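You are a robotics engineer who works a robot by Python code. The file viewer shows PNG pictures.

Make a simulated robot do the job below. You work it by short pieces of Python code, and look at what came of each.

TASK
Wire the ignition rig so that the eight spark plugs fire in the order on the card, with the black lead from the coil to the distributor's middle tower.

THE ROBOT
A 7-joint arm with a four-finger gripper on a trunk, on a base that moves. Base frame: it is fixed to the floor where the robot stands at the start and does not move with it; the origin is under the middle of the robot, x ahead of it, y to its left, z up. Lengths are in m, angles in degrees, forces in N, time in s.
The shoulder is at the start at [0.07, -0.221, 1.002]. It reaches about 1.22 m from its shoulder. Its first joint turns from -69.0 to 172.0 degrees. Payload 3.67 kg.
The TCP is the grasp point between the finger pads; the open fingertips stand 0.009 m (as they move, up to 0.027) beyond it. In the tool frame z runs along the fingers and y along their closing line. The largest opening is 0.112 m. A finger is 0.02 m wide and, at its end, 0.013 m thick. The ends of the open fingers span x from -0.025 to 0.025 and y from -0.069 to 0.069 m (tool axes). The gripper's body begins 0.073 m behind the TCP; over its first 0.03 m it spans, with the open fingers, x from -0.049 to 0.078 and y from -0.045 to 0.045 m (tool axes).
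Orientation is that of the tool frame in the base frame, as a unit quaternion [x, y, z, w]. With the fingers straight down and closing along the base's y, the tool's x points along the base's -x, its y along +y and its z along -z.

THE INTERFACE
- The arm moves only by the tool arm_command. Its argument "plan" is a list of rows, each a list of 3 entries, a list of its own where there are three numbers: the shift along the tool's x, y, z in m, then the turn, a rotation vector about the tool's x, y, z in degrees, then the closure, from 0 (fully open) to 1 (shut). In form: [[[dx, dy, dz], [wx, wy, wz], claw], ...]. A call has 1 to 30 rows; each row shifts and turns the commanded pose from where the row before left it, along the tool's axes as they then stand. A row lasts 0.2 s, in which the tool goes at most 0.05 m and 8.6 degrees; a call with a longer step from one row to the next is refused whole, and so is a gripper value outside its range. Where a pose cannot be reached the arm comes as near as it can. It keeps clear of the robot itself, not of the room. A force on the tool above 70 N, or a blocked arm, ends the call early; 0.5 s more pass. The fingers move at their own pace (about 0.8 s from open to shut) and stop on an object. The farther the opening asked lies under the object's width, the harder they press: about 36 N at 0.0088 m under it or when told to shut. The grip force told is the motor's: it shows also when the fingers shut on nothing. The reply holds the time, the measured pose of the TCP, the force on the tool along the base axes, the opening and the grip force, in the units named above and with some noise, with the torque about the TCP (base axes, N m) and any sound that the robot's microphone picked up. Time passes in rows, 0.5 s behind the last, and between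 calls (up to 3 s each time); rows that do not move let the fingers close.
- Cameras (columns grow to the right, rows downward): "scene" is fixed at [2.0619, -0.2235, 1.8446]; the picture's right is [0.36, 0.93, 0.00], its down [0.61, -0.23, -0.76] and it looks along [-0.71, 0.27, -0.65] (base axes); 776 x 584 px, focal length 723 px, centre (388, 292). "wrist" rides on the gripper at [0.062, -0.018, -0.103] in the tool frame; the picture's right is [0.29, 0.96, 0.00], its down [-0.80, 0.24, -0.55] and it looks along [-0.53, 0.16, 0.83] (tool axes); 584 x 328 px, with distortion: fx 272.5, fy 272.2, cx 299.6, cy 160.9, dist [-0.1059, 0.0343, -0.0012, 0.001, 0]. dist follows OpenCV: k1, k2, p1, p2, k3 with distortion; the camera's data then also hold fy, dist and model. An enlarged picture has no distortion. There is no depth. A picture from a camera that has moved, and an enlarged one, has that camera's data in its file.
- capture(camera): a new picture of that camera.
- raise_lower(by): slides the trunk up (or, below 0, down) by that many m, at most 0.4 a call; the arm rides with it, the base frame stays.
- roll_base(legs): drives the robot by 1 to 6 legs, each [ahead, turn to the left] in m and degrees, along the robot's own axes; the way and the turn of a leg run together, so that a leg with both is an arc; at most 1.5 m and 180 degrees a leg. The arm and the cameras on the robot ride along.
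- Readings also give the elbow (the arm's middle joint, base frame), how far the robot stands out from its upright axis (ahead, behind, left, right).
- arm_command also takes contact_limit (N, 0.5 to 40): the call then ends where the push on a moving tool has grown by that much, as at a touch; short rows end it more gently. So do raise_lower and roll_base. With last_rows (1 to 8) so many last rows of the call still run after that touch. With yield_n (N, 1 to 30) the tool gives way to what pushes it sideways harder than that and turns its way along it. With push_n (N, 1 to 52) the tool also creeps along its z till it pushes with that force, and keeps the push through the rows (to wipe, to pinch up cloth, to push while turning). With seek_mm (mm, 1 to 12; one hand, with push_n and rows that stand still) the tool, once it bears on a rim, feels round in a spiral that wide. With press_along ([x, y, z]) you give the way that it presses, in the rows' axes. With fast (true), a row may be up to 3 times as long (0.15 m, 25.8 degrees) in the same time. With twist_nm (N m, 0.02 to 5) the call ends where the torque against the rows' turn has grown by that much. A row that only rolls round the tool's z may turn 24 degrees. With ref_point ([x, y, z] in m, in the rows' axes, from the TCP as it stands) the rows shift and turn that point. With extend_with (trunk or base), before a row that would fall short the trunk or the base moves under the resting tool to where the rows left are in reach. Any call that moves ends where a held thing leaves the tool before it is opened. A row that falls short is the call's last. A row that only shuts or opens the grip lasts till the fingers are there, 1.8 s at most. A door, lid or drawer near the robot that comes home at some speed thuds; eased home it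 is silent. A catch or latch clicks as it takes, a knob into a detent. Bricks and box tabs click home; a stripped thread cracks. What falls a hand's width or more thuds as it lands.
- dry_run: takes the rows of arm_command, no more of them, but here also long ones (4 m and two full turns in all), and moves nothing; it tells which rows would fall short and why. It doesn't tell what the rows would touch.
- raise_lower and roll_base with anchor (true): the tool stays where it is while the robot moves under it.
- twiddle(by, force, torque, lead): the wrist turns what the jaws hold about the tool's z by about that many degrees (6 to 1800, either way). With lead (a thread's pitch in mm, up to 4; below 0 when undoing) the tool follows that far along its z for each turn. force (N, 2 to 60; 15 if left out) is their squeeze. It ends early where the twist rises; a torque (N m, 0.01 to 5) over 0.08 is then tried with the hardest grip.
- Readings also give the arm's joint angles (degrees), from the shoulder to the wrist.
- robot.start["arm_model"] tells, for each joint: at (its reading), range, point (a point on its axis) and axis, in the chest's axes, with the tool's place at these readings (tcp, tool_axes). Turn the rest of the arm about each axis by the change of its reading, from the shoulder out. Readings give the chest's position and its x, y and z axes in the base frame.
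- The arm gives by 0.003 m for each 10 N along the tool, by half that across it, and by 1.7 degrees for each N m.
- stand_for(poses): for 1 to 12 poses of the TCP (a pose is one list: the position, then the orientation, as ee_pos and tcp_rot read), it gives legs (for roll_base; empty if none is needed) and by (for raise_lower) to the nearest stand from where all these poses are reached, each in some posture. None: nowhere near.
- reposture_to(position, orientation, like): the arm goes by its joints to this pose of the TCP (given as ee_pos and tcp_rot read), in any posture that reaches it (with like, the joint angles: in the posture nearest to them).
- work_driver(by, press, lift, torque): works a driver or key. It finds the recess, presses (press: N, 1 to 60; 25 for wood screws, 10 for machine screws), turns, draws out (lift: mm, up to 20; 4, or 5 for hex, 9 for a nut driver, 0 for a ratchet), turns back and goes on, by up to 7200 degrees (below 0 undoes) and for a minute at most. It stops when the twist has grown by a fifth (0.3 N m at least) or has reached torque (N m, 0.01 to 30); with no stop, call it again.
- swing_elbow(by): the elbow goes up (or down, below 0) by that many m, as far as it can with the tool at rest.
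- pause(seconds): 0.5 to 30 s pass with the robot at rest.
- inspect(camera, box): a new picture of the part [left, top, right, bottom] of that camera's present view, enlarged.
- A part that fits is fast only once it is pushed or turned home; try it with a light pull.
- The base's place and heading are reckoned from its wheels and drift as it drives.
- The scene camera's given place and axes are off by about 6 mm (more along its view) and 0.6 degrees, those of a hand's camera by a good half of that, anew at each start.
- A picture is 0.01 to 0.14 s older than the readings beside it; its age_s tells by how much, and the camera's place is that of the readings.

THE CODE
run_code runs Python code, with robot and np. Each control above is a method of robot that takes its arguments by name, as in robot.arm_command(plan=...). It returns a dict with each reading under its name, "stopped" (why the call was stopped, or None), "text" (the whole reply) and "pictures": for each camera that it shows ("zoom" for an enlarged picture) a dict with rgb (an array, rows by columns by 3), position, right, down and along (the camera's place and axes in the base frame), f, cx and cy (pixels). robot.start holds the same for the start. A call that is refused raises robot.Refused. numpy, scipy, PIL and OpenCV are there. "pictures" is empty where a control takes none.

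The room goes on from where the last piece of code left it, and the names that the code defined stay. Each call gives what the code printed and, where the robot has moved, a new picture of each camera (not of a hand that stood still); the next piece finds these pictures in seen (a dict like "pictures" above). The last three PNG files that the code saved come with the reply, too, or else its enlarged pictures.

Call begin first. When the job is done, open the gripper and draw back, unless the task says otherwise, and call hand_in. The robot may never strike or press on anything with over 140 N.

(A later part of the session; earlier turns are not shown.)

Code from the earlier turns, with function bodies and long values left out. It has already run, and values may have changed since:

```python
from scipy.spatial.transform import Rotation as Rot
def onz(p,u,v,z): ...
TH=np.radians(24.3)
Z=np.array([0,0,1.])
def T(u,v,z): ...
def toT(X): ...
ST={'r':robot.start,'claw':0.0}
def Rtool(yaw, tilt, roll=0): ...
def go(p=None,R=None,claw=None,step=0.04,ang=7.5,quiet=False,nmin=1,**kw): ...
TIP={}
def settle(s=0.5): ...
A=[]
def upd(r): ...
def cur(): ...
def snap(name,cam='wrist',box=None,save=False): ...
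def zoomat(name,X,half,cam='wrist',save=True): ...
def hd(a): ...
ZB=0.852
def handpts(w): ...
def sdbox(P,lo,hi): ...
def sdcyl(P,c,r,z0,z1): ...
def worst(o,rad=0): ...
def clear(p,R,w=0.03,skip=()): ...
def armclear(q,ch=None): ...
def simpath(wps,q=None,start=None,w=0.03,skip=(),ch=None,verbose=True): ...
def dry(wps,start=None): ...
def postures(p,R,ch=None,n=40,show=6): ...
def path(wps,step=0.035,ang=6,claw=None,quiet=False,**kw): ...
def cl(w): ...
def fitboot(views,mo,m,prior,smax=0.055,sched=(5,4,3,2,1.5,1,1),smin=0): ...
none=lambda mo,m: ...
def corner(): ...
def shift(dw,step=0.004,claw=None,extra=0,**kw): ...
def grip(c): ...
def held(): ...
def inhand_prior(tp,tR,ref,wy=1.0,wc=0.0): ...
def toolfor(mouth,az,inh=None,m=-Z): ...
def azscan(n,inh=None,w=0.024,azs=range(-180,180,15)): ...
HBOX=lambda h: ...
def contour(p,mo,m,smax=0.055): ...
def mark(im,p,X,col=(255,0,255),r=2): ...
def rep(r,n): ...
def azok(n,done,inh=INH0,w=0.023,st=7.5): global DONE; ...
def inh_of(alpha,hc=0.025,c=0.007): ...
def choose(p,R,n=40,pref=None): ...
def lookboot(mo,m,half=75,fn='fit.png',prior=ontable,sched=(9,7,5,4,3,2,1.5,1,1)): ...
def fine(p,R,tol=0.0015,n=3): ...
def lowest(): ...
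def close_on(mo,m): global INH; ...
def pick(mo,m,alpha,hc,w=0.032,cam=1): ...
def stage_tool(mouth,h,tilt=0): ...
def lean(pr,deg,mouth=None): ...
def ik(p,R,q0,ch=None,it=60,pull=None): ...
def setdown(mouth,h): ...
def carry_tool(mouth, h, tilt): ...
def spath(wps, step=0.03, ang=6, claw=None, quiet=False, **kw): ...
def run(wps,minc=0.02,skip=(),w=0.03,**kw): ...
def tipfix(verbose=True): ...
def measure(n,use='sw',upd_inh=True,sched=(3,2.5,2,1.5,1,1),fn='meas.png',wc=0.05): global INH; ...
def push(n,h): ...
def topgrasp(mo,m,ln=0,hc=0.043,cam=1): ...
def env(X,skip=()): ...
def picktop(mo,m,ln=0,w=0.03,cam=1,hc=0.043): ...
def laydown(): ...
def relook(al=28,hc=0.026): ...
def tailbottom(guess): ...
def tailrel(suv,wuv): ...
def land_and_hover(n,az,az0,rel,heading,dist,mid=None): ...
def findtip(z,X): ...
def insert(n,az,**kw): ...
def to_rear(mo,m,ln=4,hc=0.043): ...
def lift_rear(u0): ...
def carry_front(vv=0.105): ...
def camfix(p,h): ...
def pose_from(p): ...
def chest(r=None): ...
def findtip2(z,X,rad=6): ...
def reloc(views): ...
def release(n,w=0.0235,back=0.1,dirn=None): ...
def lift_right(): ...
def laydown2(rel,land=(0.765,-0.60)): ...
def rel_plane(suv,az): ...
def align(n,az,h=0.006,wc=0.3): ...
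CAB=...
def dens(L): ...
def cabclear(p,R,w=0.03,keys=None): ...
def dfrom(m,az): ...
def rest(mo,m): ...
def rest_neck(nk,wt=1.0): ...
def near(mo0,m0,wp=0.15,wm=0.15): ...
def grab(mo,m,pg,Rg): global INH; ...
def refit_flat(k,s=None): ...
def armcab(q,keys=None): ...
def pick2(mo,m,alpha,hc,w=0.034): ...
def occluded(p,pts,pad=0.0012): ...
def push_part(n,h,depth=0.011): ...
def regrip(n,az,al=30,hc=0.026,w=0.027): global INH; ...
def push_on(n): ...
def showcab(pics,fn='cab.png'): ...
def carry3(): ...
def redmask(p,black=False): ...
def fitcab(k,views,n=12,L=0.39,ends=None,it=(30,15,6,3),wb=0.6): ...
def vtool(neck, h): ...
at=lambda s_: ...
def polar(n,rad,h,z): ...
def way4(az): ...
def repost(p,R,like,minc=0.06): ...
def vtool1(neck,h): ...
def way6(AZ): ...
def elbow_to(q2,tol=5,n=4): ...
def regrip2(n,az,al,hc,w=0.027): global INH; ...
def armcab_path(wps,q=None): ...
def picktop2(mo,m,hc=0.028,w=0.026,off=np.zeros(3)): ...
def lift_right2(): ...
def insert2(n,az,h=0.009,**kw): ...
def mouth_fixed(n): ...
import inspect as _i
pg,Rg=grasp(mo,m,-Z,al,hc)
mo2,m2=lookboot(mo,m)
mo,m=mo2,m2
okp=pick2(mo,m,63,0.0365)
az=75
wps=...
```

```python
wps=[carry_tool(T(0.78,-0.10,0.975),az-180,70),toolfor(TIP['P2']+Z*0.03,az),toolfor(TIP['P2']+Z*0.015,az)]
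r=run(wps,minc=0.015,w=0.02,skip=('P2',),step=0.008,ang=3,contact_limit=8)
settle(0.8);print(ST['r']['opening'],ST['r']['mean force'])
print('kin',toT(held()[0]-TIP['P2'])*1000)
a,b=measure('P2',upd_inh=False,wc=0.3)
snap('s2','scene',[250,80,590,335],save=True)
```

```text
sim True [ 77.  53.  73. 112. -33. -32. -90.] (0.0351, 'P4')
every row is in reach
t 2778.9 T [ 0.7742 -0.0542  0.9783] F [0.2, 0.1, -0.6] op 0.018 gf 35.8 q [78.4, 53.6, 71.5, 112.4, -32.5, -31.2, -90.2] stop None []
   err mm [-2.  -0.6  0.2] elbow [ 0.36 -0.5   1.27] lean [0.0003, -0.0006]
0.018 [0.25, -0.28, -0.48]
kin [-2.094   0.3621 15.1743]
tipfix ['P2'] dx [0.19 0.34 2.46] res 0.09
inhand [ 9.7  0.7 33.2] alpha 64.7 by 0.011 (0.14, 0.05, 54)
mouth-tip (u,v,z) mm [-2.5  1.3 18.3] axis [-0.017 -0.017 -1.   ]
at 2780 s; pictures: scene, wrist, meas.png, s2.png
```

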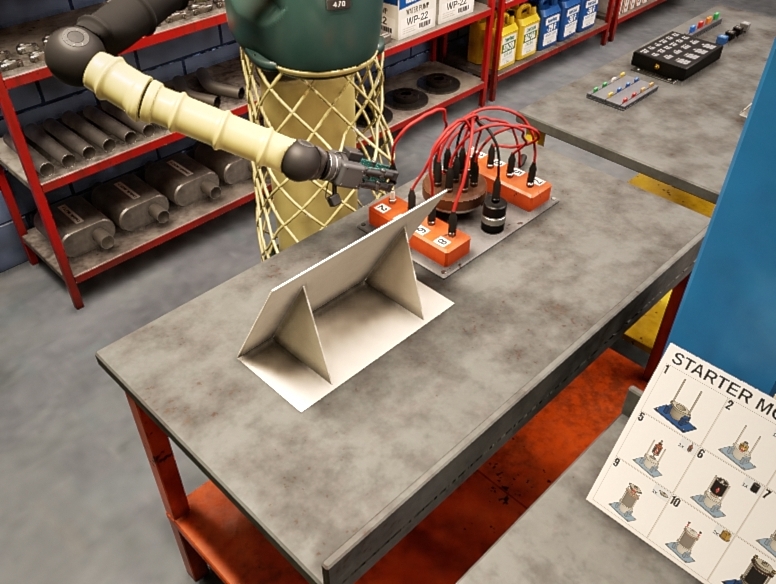

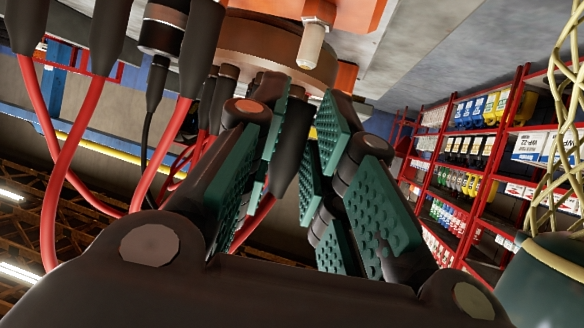

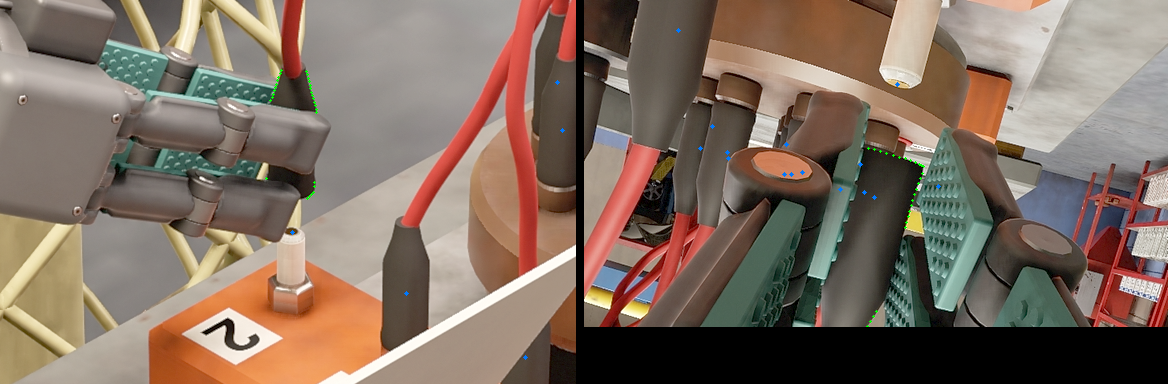

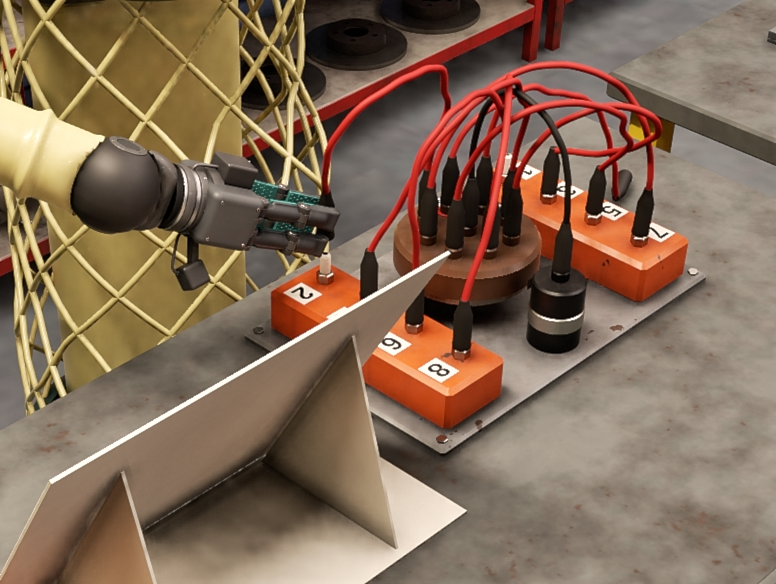

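```python
h=align('P2',az)
print('h',h)
if h is not None:
    okk=push_part('P2',h,0.013);print(okk)
settle(0.6)
zoomat('s',TIP['P2']+Z*0.01,65,'scene')
```

```text
tipfix [] dx [0. 0. 0.] res -1.00
inhand [ 9.9  0.6 32.8] alpha 65.0 by 0.010 (0.12, -0.07, 49)
mouth-tip (u,v,z) mm [ 1.4 -2.7  4.4] axis [-0.016 -0.022 -1.   ]
tipfix [] dx [0. 0. 0.] res -1.00
inhand [ 9.9  0.7 33.3] alpha 66.2 by 0.004 (0.15, -0.13, 53)
mouth-tip (u,v,z) mm [-1.3  0.6  2.4] axis [-0.018 -0.044 -0.999]
tipfix [] dx [0. 0. 0.] res -1.00
inhand [10.   0.6 32.8] alpha 65.9 by 0.006 (0.13, -0.06, 50)
mouth-tip (u,v,z) mm [-0.2  0.7  2.8] axis [-0.015 -0.039 -0.999]
h 0.002834626042146682
mouth-tip [ 0.6 -0.3 -4.3] F [-0.2 -0.  -0.8] op 0.018 []
mouth-tip [ 0.6 -1.2 -6.7] F [ 1.2 -0.9  2.6] op 0.018 []
mouth-tip [ 1.6 -0.7 -9.5] F [ 1.4 -2.2  0.3] op 0.018 []
mouth-tip [  1.5  -1.2 -12.2] F [-1.7 -3.7  3.5] op 0.018 []
mouth-tip [  0.4  -1.  -11.1] F [ 1.7 -1.  -1.2] op 0.018 []
True
at 2795 s; pictures: scene, wrist, meas.png, s.png
```

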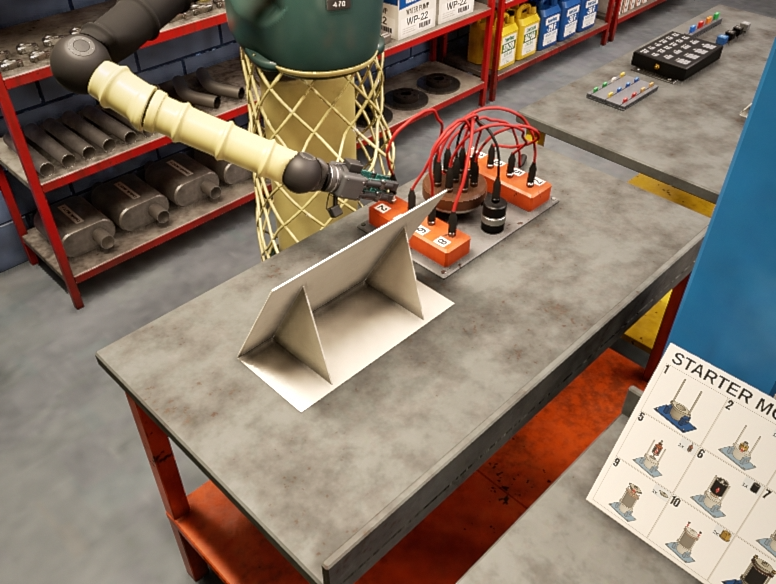

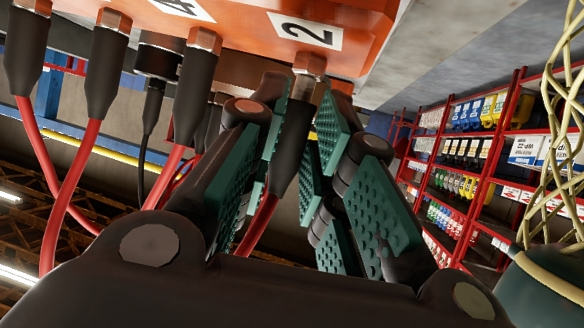

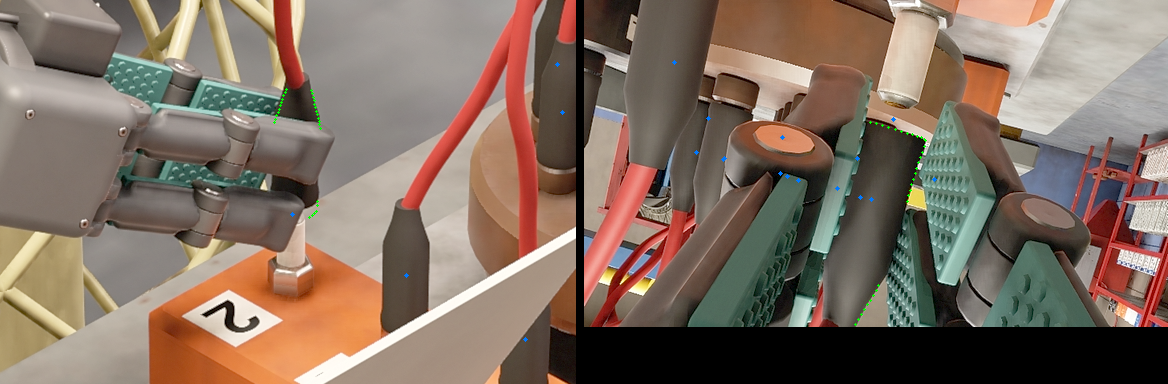

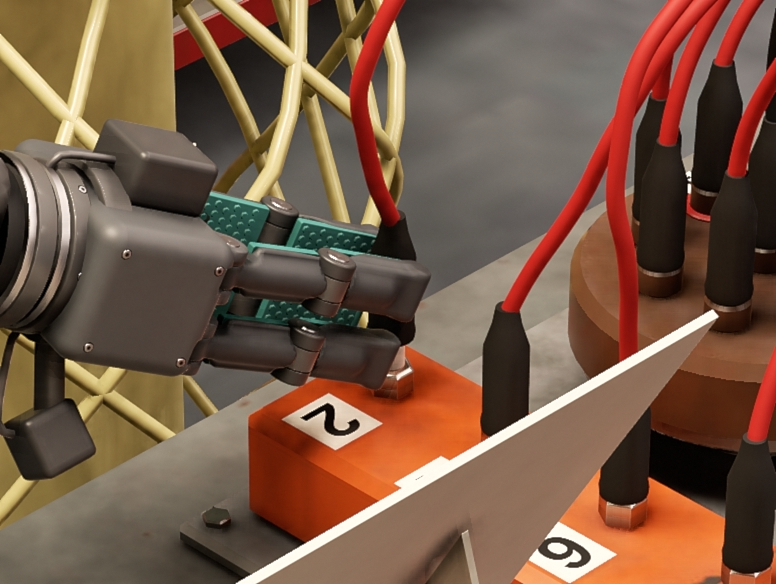

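```python
okk=regrip2('P2',az,49,0.033);print(okk)
if okk:
    sn=push_on('P2');print('snap',sn)
zoomat('s',TIP['P2']+Z*0.01,65,'scene')
```

```text
t 2799.4 T [ 0.7768 -0.0544  0.9548] F [0.0, -0.6, -0.7] op 0.0264 gf 0.0 q [93.3, 47.2, 54.7, 114.2, -44.8, -24.5, -74.5] stop None []
   err mm [-0.2  0.4 -1.3] elbow [ 0.43 -0.49  1.35] lean [0.0002, -0.0006]
[-0.0132  0.5618 -1.1831]
grip 0.0181 [0.38, 0.25, 0.39]
True
mouth-tip [  1.7  -1.1 -10.8] F [-2.7 -1.9  3.2] op 0.0181 []
mouth-tip [  1.7   0.  -12.1] F [-1.9 -0.6  6.6] op 0.0181 []
mouth-tip [  1.2   0.2 -13.4] F [-0.4  0.7  6.3] op 0.0181 []
mouth-tip [  1.6   0.3 -15.6] F [-0.9  2.   8.7] op 0.0181 []
mouth-tip [  1.4   0.5 -17.2] F [2.5 2.  7.3] op 0.0181 []
mouth-tip [  1.7   1.6 -17.5] F [ 0.6  0.3 12.5] op 0.0181 []
mouth-tip [  1.2  -0.5 -18.4] F [-0.2  0.8 15. ] op 0.0181 []
mouth-tip [  1.1   1.5 -18.7] F [-0.4  1.5 19.8] op 0.0181 []
mouth-tip [  1.    1.1 -20.2] F [ 1.3  3.5 20.8] op 0.0181 []
mouth-tip [  1.6   1.1 -20.9] F [ 0.  2. 25.] op 0.0181 []
too much force
snap False
at 2816 s; pictures: scene, wrist, s.png
```

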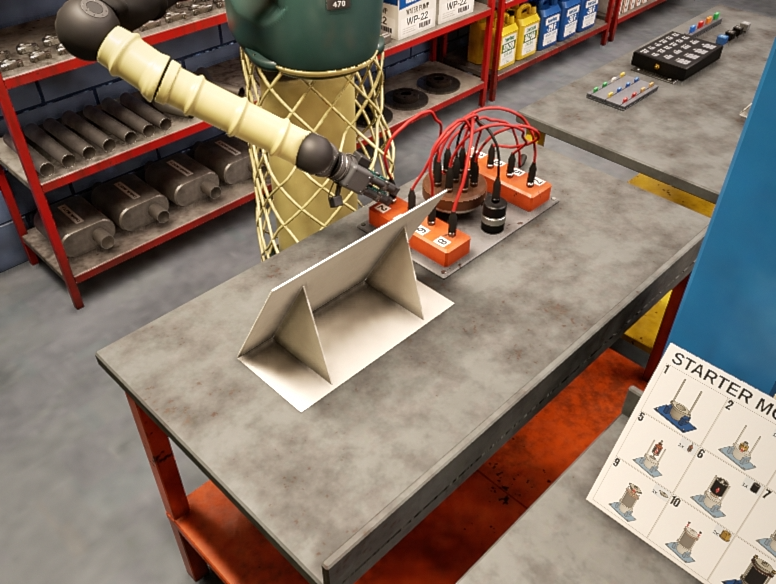

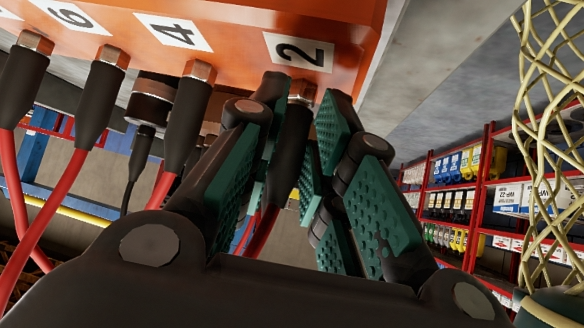

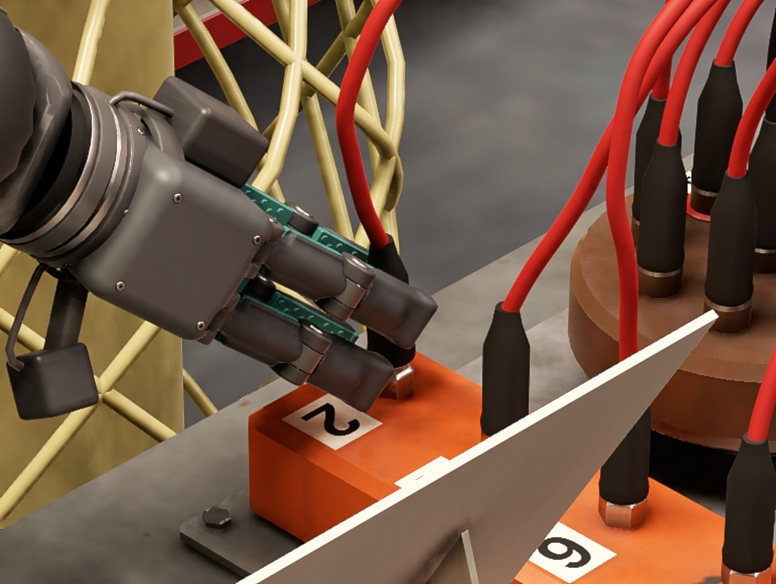

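```python
r=ST['r'];print(r['text'])
r=shift(Z*0.004,step=0.001,extra=3);rep(r,'P2');print(r['text'])
settle(0.5)
zoomat('s',TIP['P2']+Z*0.005,30,'scene')
zoomat('w',TIP['P2']+Z*0.0,90)
```

```text
t: 2815.8
ee_pos: [0.7293, 0.2698, 0.9429]
tcp_rot: [0.69, -0.586, -0.32, -0.278]
ft_force: [-1.6, 1.6, 24.2]
mean force: [-0.81, 1.85, 24.98]
wrist_torque: [0.42, 0.08, 0.02]
opening: 0.0181
grip_force: 35.8
joint angles: [90.9, 47.3, 56.1, 113.1, -43.9, -24.6, -76.8]
elbow: [0.5873, -0.2744, 1.3365]
joints allow a turn about the tool's z of: [340.0, -110.0]
trunk travel left (down, up): [-0.799, 0.041]
robot x, y, heading: [0.1295, 0.3005, 1.5]
stands out: [0.685, 0.28, 0.3, 0.678]
chest position: [0.1268, 0.2987, 1.3501]
chest axes: [[0.9997, 0.0242, 0.0011], [-0.0242, 0.9997, 0.0003], [-0.0011, -0.0003, 1.0]]
mouth-tip [  1.4   1.3 -22.3] F [3.3 2.4 9.4] op 0.0181 []
t: 2817.3
ee_pos: [0.7291, 0.2693, 0.9415]
tcp_rot: [0.692, -0.589, -0.316, -0.274]
ft_force: [2.5, 3.6, 9.6]
mean force: [2.06, 3.55, 9.44]
wrist_torque: [0.12, -0.02, -0.07]
opening: 0.0181
grip_force: 36.1
joint angles: [91.8, 47.0, 55.2, 113.4, -44.4, -24.1, -75.9]
elbow: [0.59, -0.2709, 1.3411]
joints allow a turn about the tool's z of: [340.0, -110.0]
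trunk travel left (down, up): [-0.799, 0.041]
robot x, y, heading: [0.1295, 0.3005, 1.5]
stands out: [0.685, 0.28, 0.3, 0.676]
chest position: [0.1275, 0.2983, 1.3503]
chest axes: [[0.9997, 0.0243, 0.0002], [-0.0243, 0.9997, 0.0001], [-0.0002, -0.0002, 1.0]]
at 2818 s; pictures: scene, wrist, s.png, w.png
```

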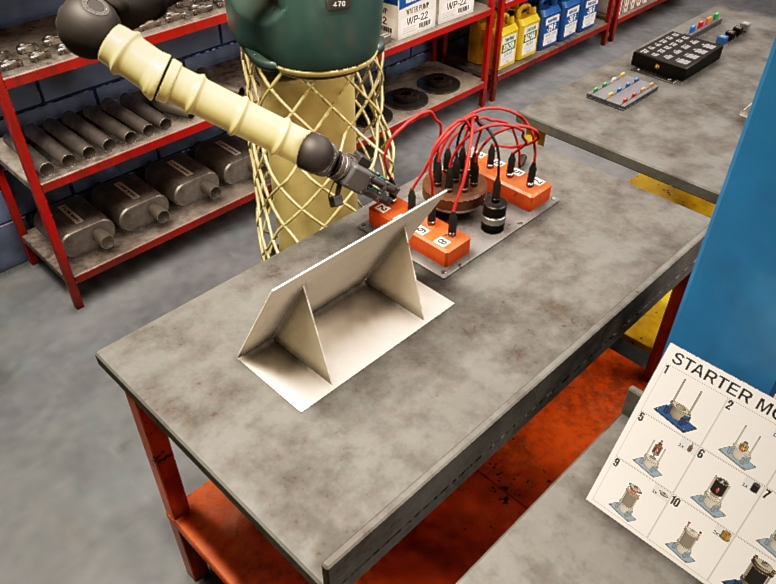

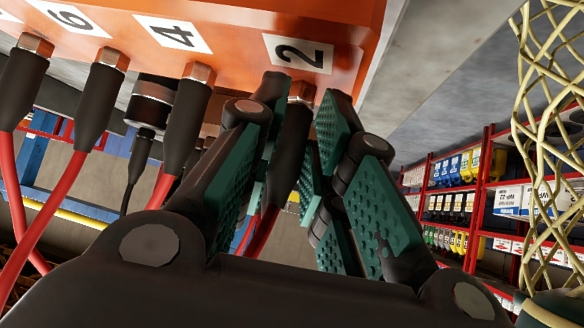

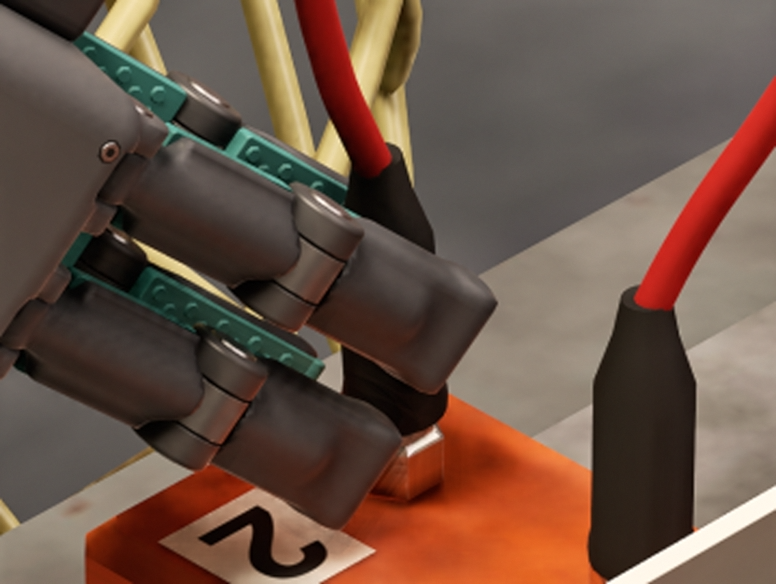

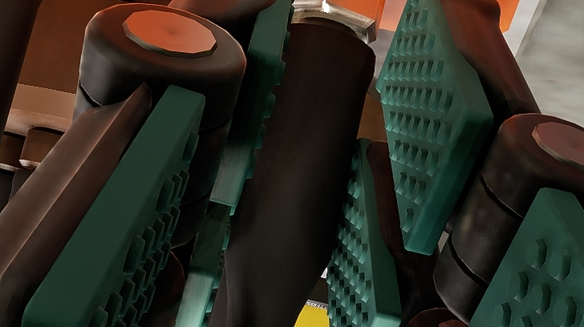

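```python
r=ST['r'];F=np.array(r['mean force'])
r=shift(F*np.array([0.00013,0.00013,0.0003]),step=0.0007,extra=3);rep(r,'P2')
print('lowest',lowest(),clear(*cur(),0.02,('P2',)))
a,b=measure('P2',upd_inh=False,wc=0.1)
```

```text
mouth-tip [  1.6   0.6 -20.7] F [-0.6  1.8  7.6] op 0.0181 []
lowest 0.9119386286905459 ((0.0048, 'bankR'), (0.0748, 'bankR'))
tipfix [] dx [0. 0. 0.] res -1.00
inhand [ 3.4  0.6 34.5] alpha 44.9 by 0.009 (0.09, -0.02, 42)
mouth-tip (u,v,z) mm [  0.7  -0.4 -19.7] axis [ 0.017  0.073 -0.997]
at 2820 s; pictures: scene, wrist, meas.png
```

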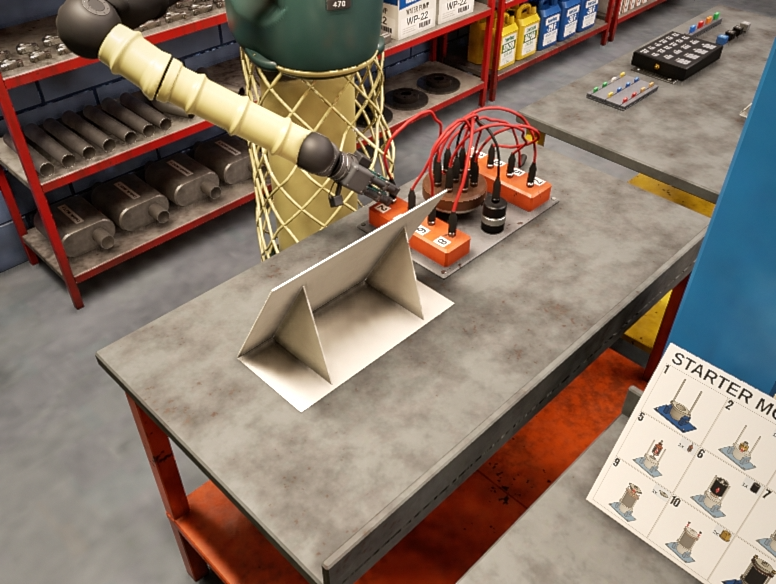

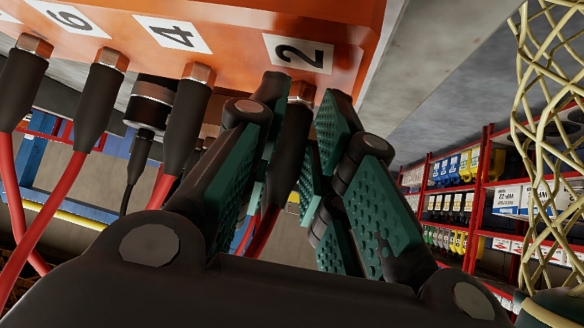

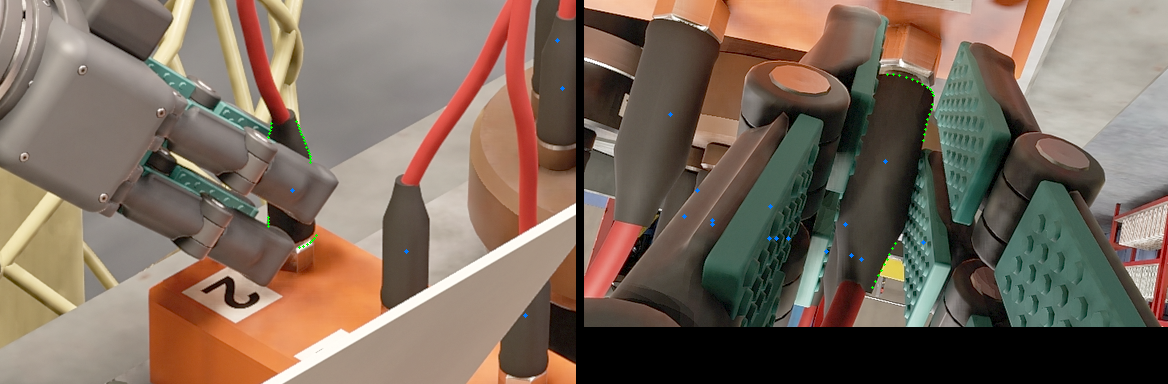

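```python
p,R=cur();INH=(R.T@(a-p),R.T@b)
r=shift(Z*0.002,step=0.0007,extra=3);rep(r,'P2')
# rotate about the plug's middle so that the boot stands upright
ax=np.cross(b,-Z);ang=np.arcsin(np.linalg.norm(ax));ax/=np.linalg.norm(ax)
for k in range(2):
    p,R=cur();c=TIP['P2']-Z*0.012;dR=Rot.from_rotvec(ax*ang/2).as_matrix()
    r=go(c+dR@(p-c),dR@R,step=0.001,ang=0.7,quiet=True);r=settle(0.6);rep(r,'P2');print(r['wrist_torque'],toT(held()[1]))
a,b=measure('P2',upd_inh=False,wc=0.1)
```

```text
mouth-tip [  0.7  -0.8 -21.2] F [0.3 2.1 0.5] op 0.0181 []
mouth-tip [  0.6   0.2 -20.6] F [-1.9  0.   1.4] op 0.0181 []
[0.01, 0.11, 0.01] [ 0.0021  0.0389 -0.9992]
mouth-tip [  1.2  -0.9 -21.9] F [-0.5  1.   0.1] op 0.0181 []
[0.05, 0.01, 0.06] [-0.0057 -0.0018 -1.    ]
tipfix [] dx [0. 0. 0.] res -1.00
inhand [ 3.8  0.5 33.8] alpha 46.2 by 0.008 (0.08, -0.03, 45)
mouth-tip (u,v,z) mm [  1.1  -1.7 -21.7] axis [-0.01  -0.023 -1.   ]
at 2825 s; pictures: scene, wrist, meas.png
```

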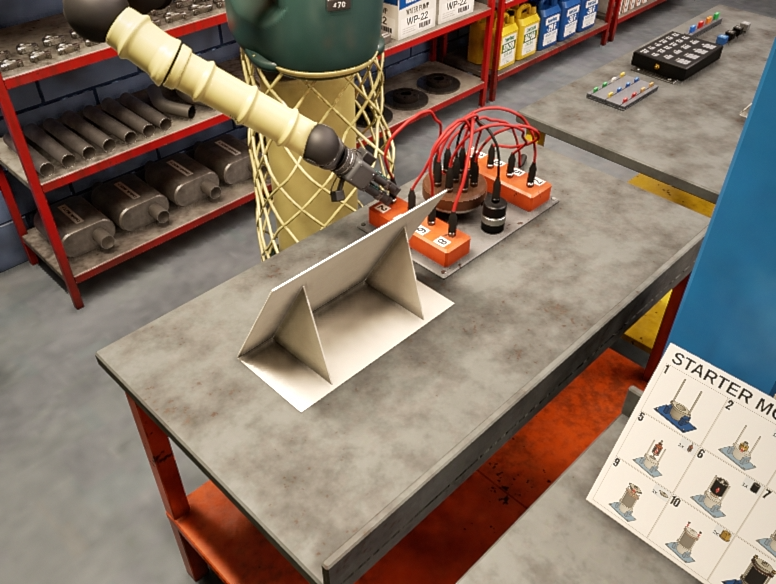

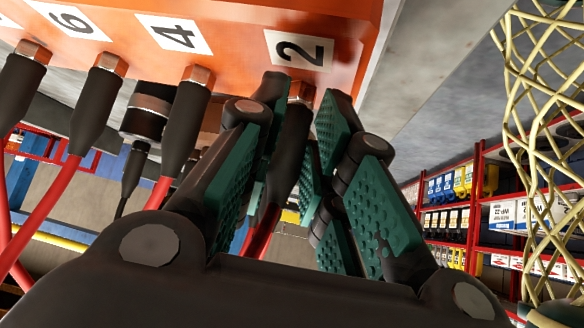

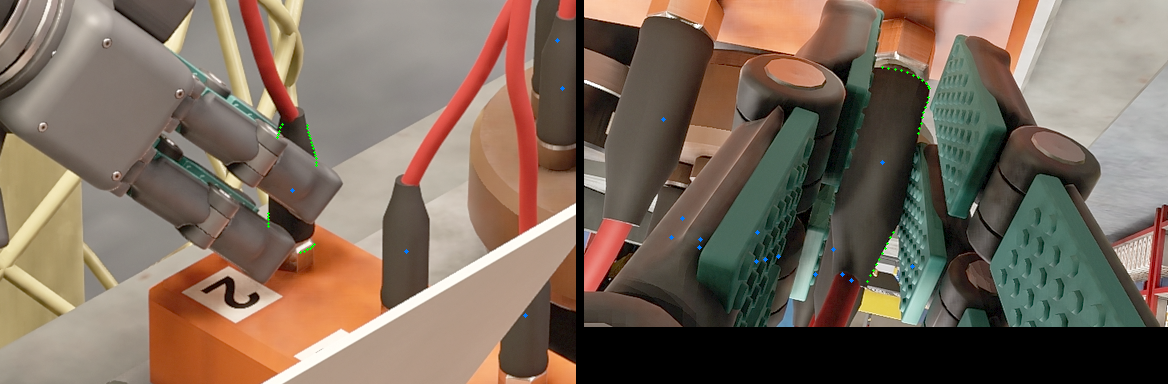

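```python
sn=push_on('P2');print('snap',sn)
print('lowest',lowest())
zoomat('s',TIP['P2']+Z*0.005,30,'scene')
zoomat('w',TIP['P2']-Z*0.012,90)
```

```text
mouth-tip [  0.8  -0.1 -20.8] F [ 1.5 -0.1  5.6] op 0.0181 []
mouth-tip [  0.3   0.2 -22.2] F [-3.  -0.5  9.6] op 0.0181 []
mouth-tip [ -0.5   0.  -24.5] F [ 1.6 -0.2  9.5] op 0.0181 ['heard: snap']
snap True
lowest 0.9088599181113722
at 2830 s; pictures: scene, wrist, s.png, w.png
```

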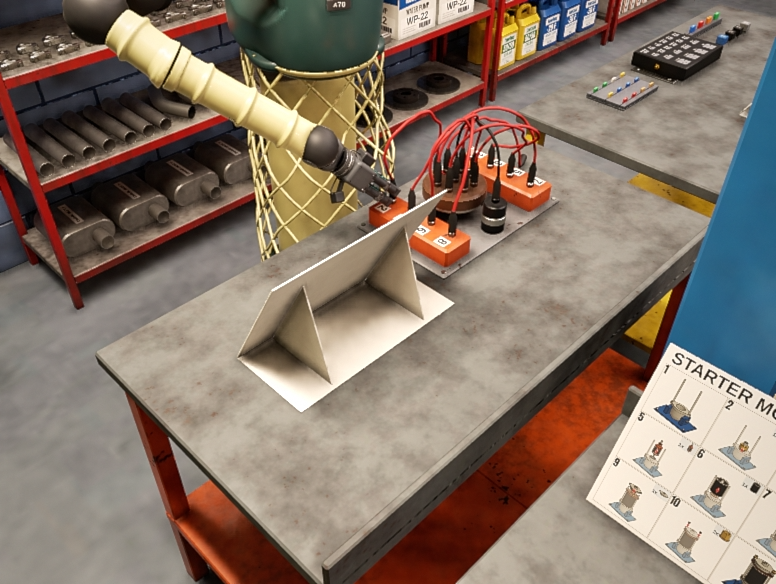

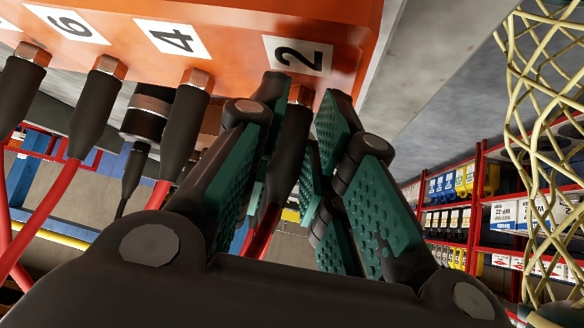

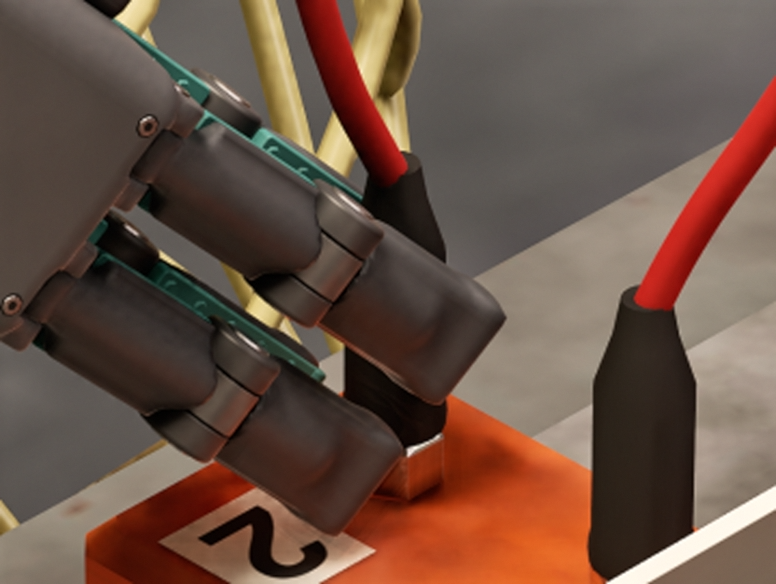

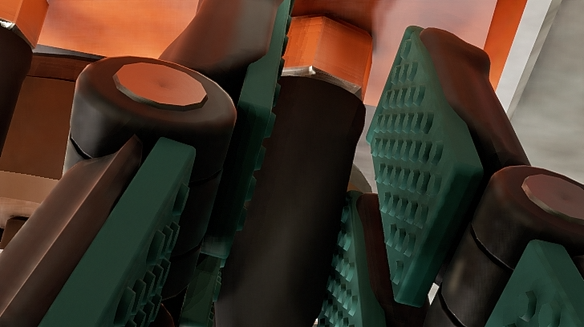

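```python
dv=-hd(az)*0.85+Z*0.5;dv/=np.linalg.norm(dv)
okk=release('P2',w=0.03,back=0.10,dirn=dv);print(okk)
settle(1)
zoomat('s',TIP['P2']+Z*0.01,65,'scene');snap('s2','scene',[360,80,700,335],save=True)
```

```text
pull test mouth-tip [ -0.3  -0.7 -21.4] F [-2.2  0.2 -4.2] op 0.0181 []
mouth-tip [ -0.2  -0.7 -21.4] F [-2.2  0.8 -1.4] op 0.0181 []
mouth-tip [ -8.  -31.4  -1.8] F [-0.4  1.7  0.8] op 0.0305 []
True
at 2845 s; pictures: scene, wrist, s.png, s2.png
```

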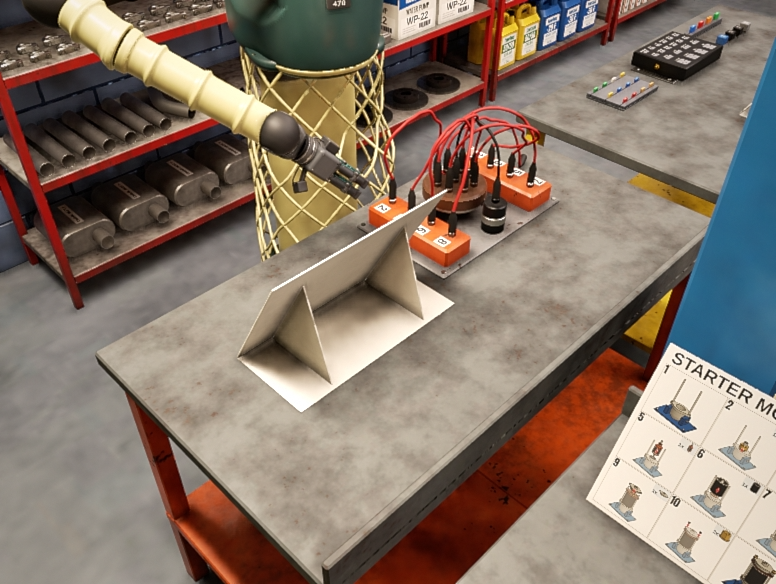

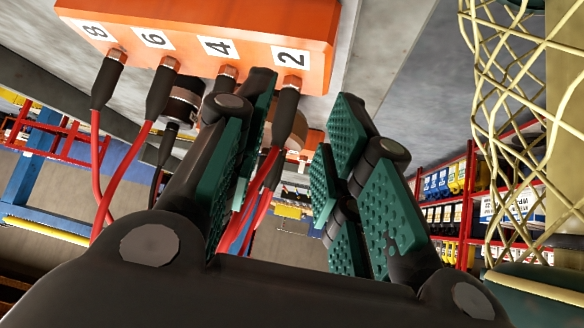

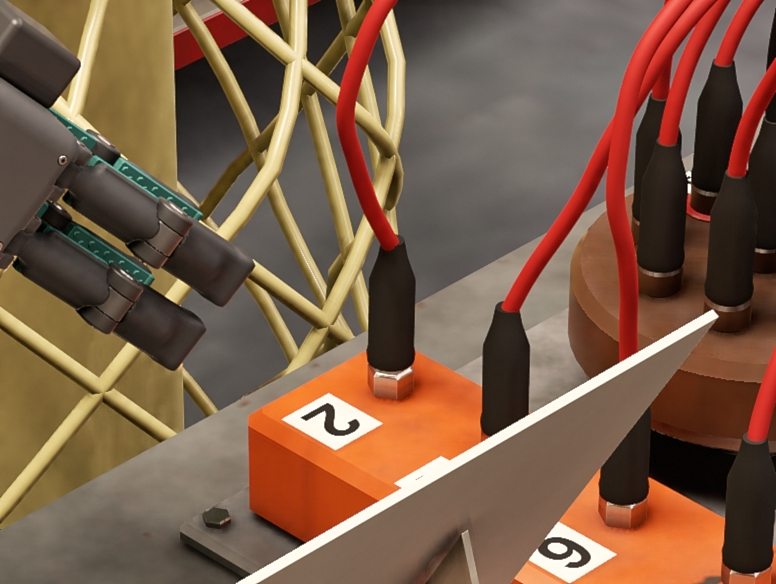

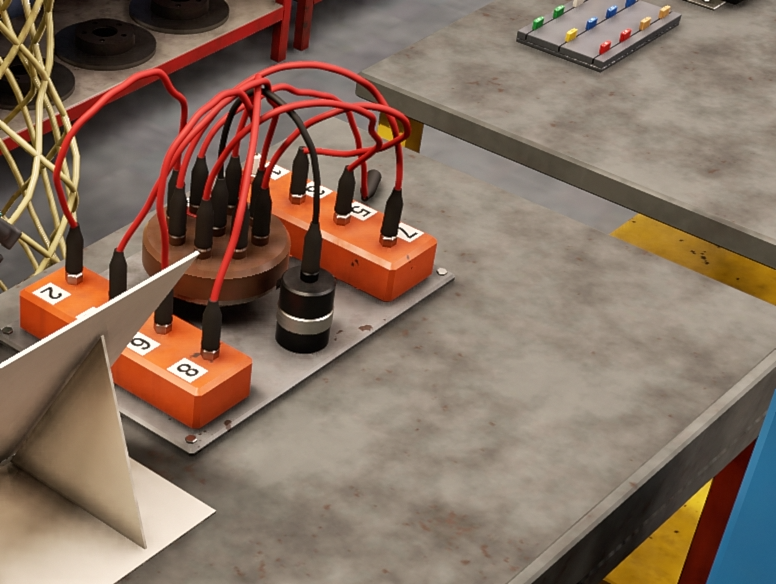

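```python
CAB['T8']=np.array([[0.807,0.097,0.996],[0.80,0.095,1.04],[0.79,0.085,1.09],[0.78,0.06,1.135],[0.775,0.02,1.15],[0.775,-0.02,1.125],[0.775,-0.05,1.075],[0.778,-0.047,1.02],[0.783,-0.03,0.972]])
p,R=cur();print(toT(p))
wps=[(T(0.73,-0.17,1.08),Rtool(75,30)),(T(0.70,-0.15,1.25),Rtool(60,10))]
print(toT(R[:,0]),toT(Rtool(75,30)[:,0]))
simpath(wps);print(armcab_path(wps))
```

```text
[ 0.756  -0.1347  0.9943]
[-0.1796 -0.6865 -0.7046] [-0.2241 -0.8365 -0.5   ]
 -> [ 0.73 -0.17  1.08] ok [121.  53.  41. 121. -57. -41. -57.] [(0.0956, 'P2'), (0.1867, 'P2'), (0.2775, 'card')]
 -> [ 0.7  -0.15  1.25] ok [147.  43.  38. 128. -57. -55. -26.] [(0.1686, 'P2'), (0.262, 'P2'), (0.3508, 'card')]
[(0.068, 'T8'), (0.096, 'T8')]
at 2845 s; pictures: none, as the robot has not moved
```

```python
v1=snap('a1','wrist')
r=run(wps,step=0.02,ang=6);settle(0.8)
v2=snap('a2','wrist')
r=run([(T(0.72,-0.10,1.32),Rtool(40,10))],step=0.02,ang=6);settle(0.8)
r=upd(robot.roll_base(legs=[[0,24]],anchor=True));print(r['text'])
```

```text
sim True [147.  43.  38. 128. -57. -55. -26.] (0.0956, 'P2')
every row is in reach
t 2849.5 T [ 0.7007 -0.1516  1.2522] F [-0.2, 0.2, 0.4] op 0.0305 gf 0.0 q [146.7, 43.6, 37.9, 127.6, -56.1, -55.6, -26.4] stop None []
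   err mm [ 1.3 -1.2  2.2] elbow [ 0.3  -0.42  1.66] lean [0.0, -0.0003]
sim True [153.  35.  40. 126. -49. -54.  -5.] (0.3034, 'P2')
every row is in reach
t 2852.8 T [ 0.7192 -0.0996  1.3164] F [0.3, 0.4, 0.2] op 0.0305 gf 0.0 q [153.4, 35.2, 39.8, 126.6, -49.1, -53.6, -4.5] stop None []
   err mm [-0.9  0.  -3.6] elbow [ 0.31 -0.35  1.73] lean [0.0002, -0.0005]
t: 2858.5
ee_pos: [0.6935, 0.2038, 1.3178]
tcp_rot: [-0.53, 0.844, 0.045, 0.075]
ft_force: [-0.2, 0.1, 0.4]
wrist_torque: [0.0, 0.0, 0.01]
opening: 0.0305
grip_force: 0.2
joint angles: [169.9, 74.1, 31.3, 137.5, -67.0, -82.3, 14.8]
elbow: [0.5508, -0.294, 1.5072]
trunk travel left (down, up): [-0.801, 0.039]
robot x, y, heading: [0.1279, 0.2986, 25.0]
stands out: [0.51, 0.28, 0.3, 0.81]
chest position: [0.1303, 0.2975, 1.352]
chest axes: [[0.9038, 0.428, -0.0001], [-0.428, 0.9038, 0.001], [0.0005, -0.0008, 1.0]]
at 2858 s; pictures: scene, wrist
```

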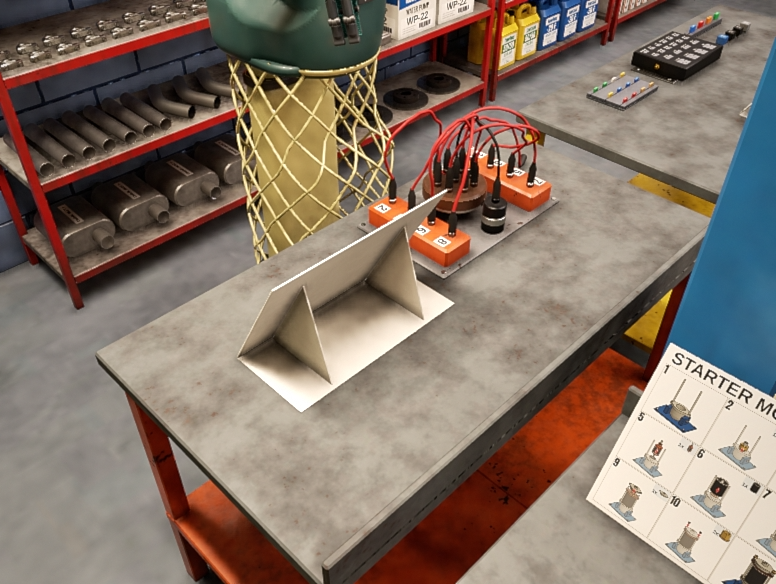

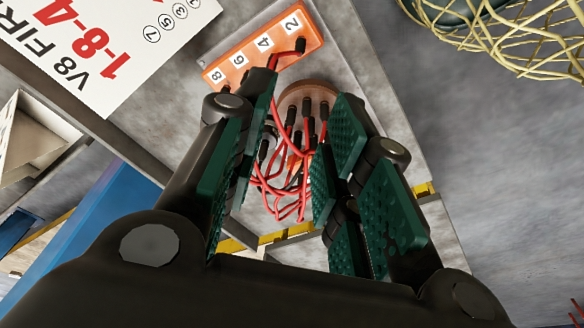

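```python
print(np.degrees(TH))
wps=[(T(0.78,0.15,1.32),Rtool(40,10)),(T(0.80,0.42,1.30),Rtool(30,10))]
simpath(wps);print(armcab_path(wps));dry(wps)
```

```text
24.3
 -> [0.78 0.15 1.32] ok [150.  36.  48. 130. -57. -56.  32.] [(0.293, 'T1'), (0.3529, 'card'), (0.4368, 'card')]
 -> [0.8  0.42 1.3 ] ok [143.   4.  58. 111. -50. -51.  52.] [(0.2905, 'T1'), (0.3826, 'T1'), (0.4811, 'card')]
[(0.141, 'T8'), (0.176, 'T8')]
every row is in reach
at 2858 s; pictures: scene, wrist
```

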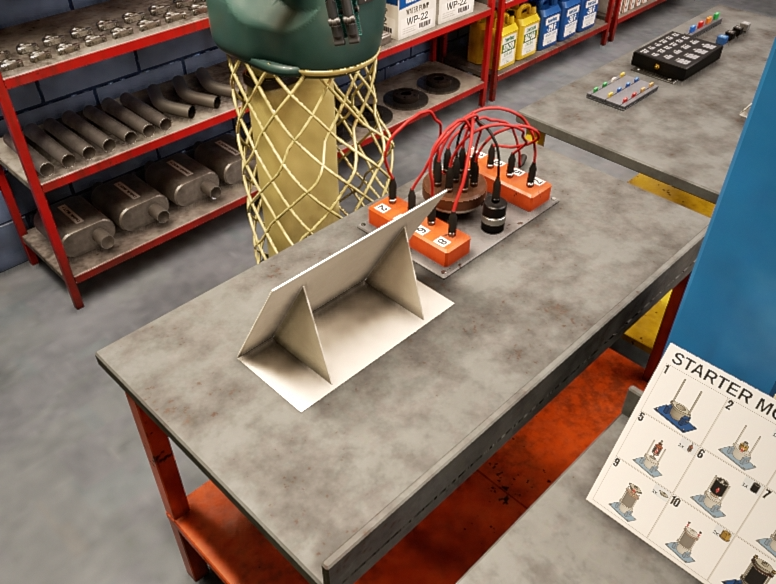

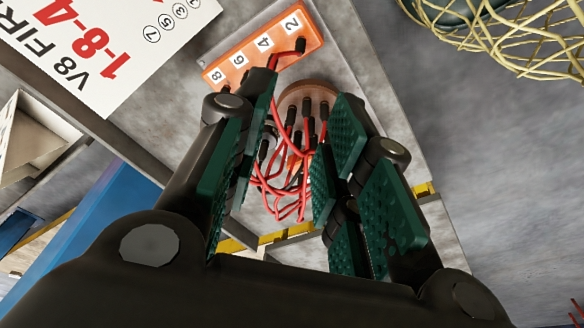

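```python
wps=[(T(0.78,0.15,1.32),Rtool(20,10)),(T(0.78,0.38,1.28),Rtool(0,15))]
r=run(wps,step=0.03,ang=6,claw=0.0);settle(1)
v3=snap('a3','wrist',save=True)
zoomat('z3',T(0.82,0.36,0.9),140)
```

```text
sim True [150.   1.  53. 118. -53. -45.  87.] (0.2864, 'T1')
every row is in reach
t 2863.3 T [0.7805 0.3799 1.2811] F [0.0, -0.3, -0.6] op 0.1116 gf 0.1 q [143.3, 5.7, 58.7, 118.5, -61.8, -52.8, 92.9] stop None []
   err mm [0.5 0.1 1.1] elbow [ 0.64 -0.01  1.76] lean [0.0005, -0.0002]
at 2864 s; pictures: scene, wrist, a3.png, z3.png
```

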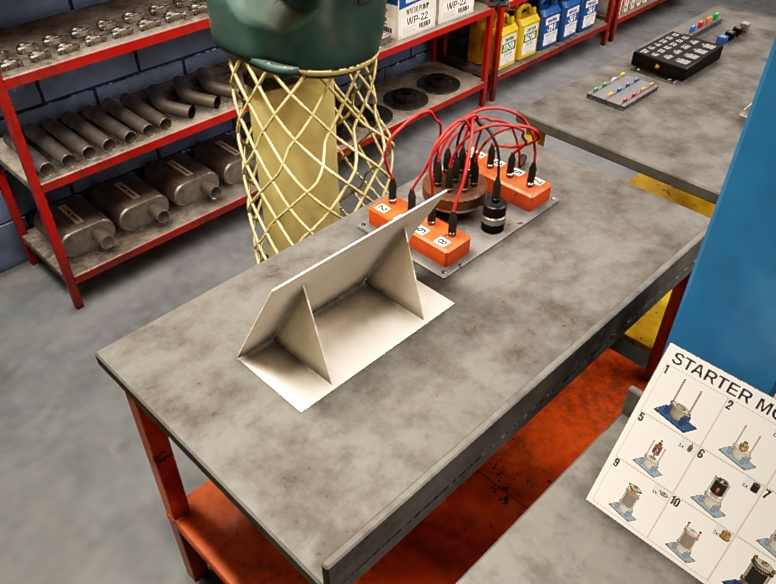

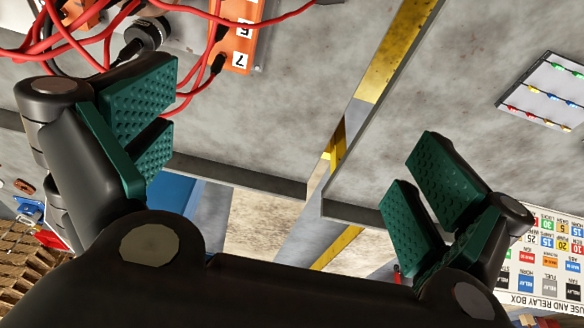

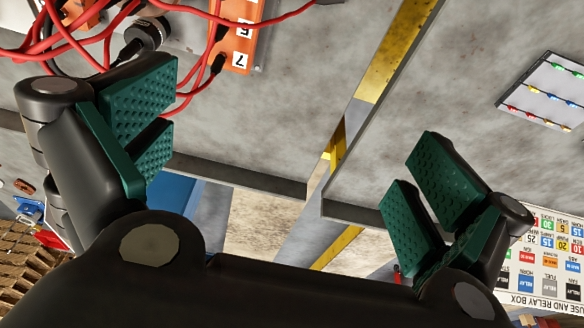

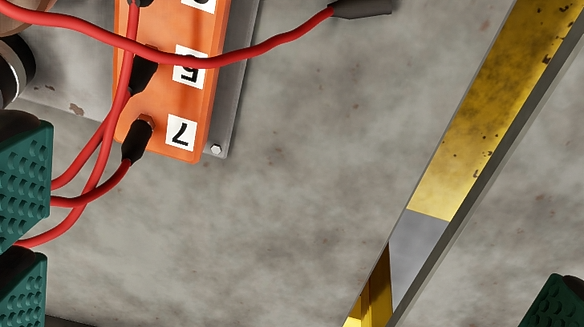

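```python
wps=[(T(0.74,0.40,1.22),Rtool(-10,-10))]
print(armcab_path(wps))
r=run(wps,step=0.03,ang=6,w=0.112);settle(1)
v3=snap('a3','wrist',save=True)
z3=zoomat('z3',T(0.82,0.33,0.92),150)
```

```text
[(0.207, 'T1')]
sim True [130.   7.  61. 113. -45. -58.  91.] (0.2457, 'P3')
every row is in reach
t 2867.0 T [0.7369 0.4011 1.2181] F [0.2, -0.3, -0.4] op 0.1116 gf 0.1 q [130.0, 6.8, 61.6, 113.3, -45.0, -57.5, 91.3] stop None []
   err mm [-3.3 -0.2 -1.9] elbow [ 0.73 -0.02  1.68] lean [0.0002, -0.0003]
at 2868 s; pictures: scene, wrist, a3.png, z3.png
```

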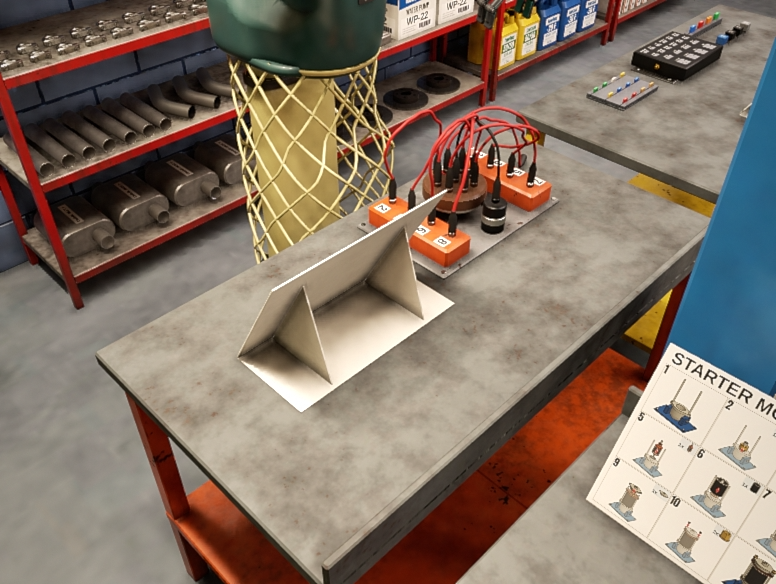

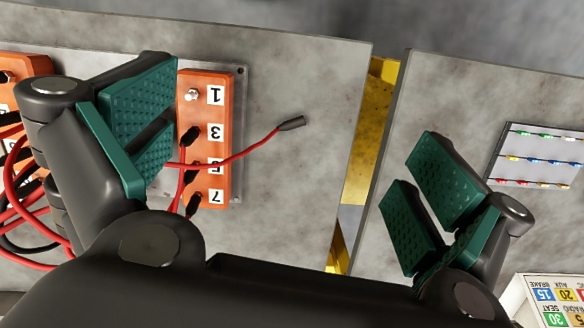

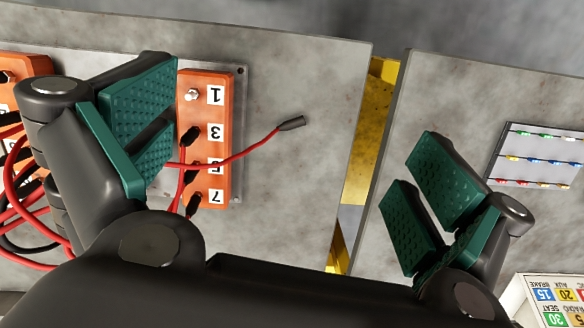

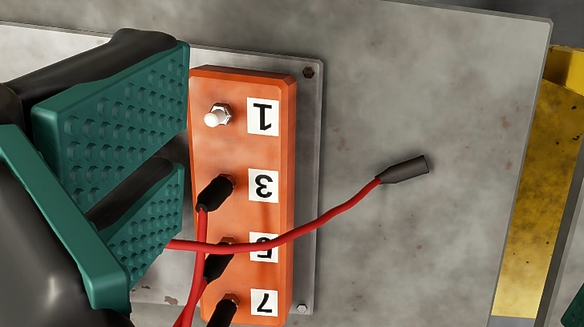

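```python
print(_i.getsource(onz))
A=onz(z3,(426,164),ZB);B=onz(z3,(378,178),ZB);print(toT(A),toT(B))
m=(A-B)/np.linalg.norm(A-B);mo=A
mo,m=lookboot(mo,m,half=50)
wps=[(T(0.68,0.30,1.16),Rtool(0,12))]
print(armcab_path(wps))
r=run(wps,step=0.03,ang=6,w=0.112);settle(1)
v4=snap('a4','wrist',save=True)
z4=zoomat('z4',T(0.83,0.29,0.98),200)
```

```text
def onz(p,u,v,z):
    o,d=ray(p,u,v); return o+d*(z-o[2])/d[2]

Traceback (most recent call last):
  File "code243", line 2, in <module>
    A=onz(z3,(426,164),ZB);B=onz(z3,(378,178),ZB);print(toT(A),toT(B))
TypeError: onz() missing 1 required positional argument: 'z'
at 2868 s; pictures: none, as the robot has not moved
```

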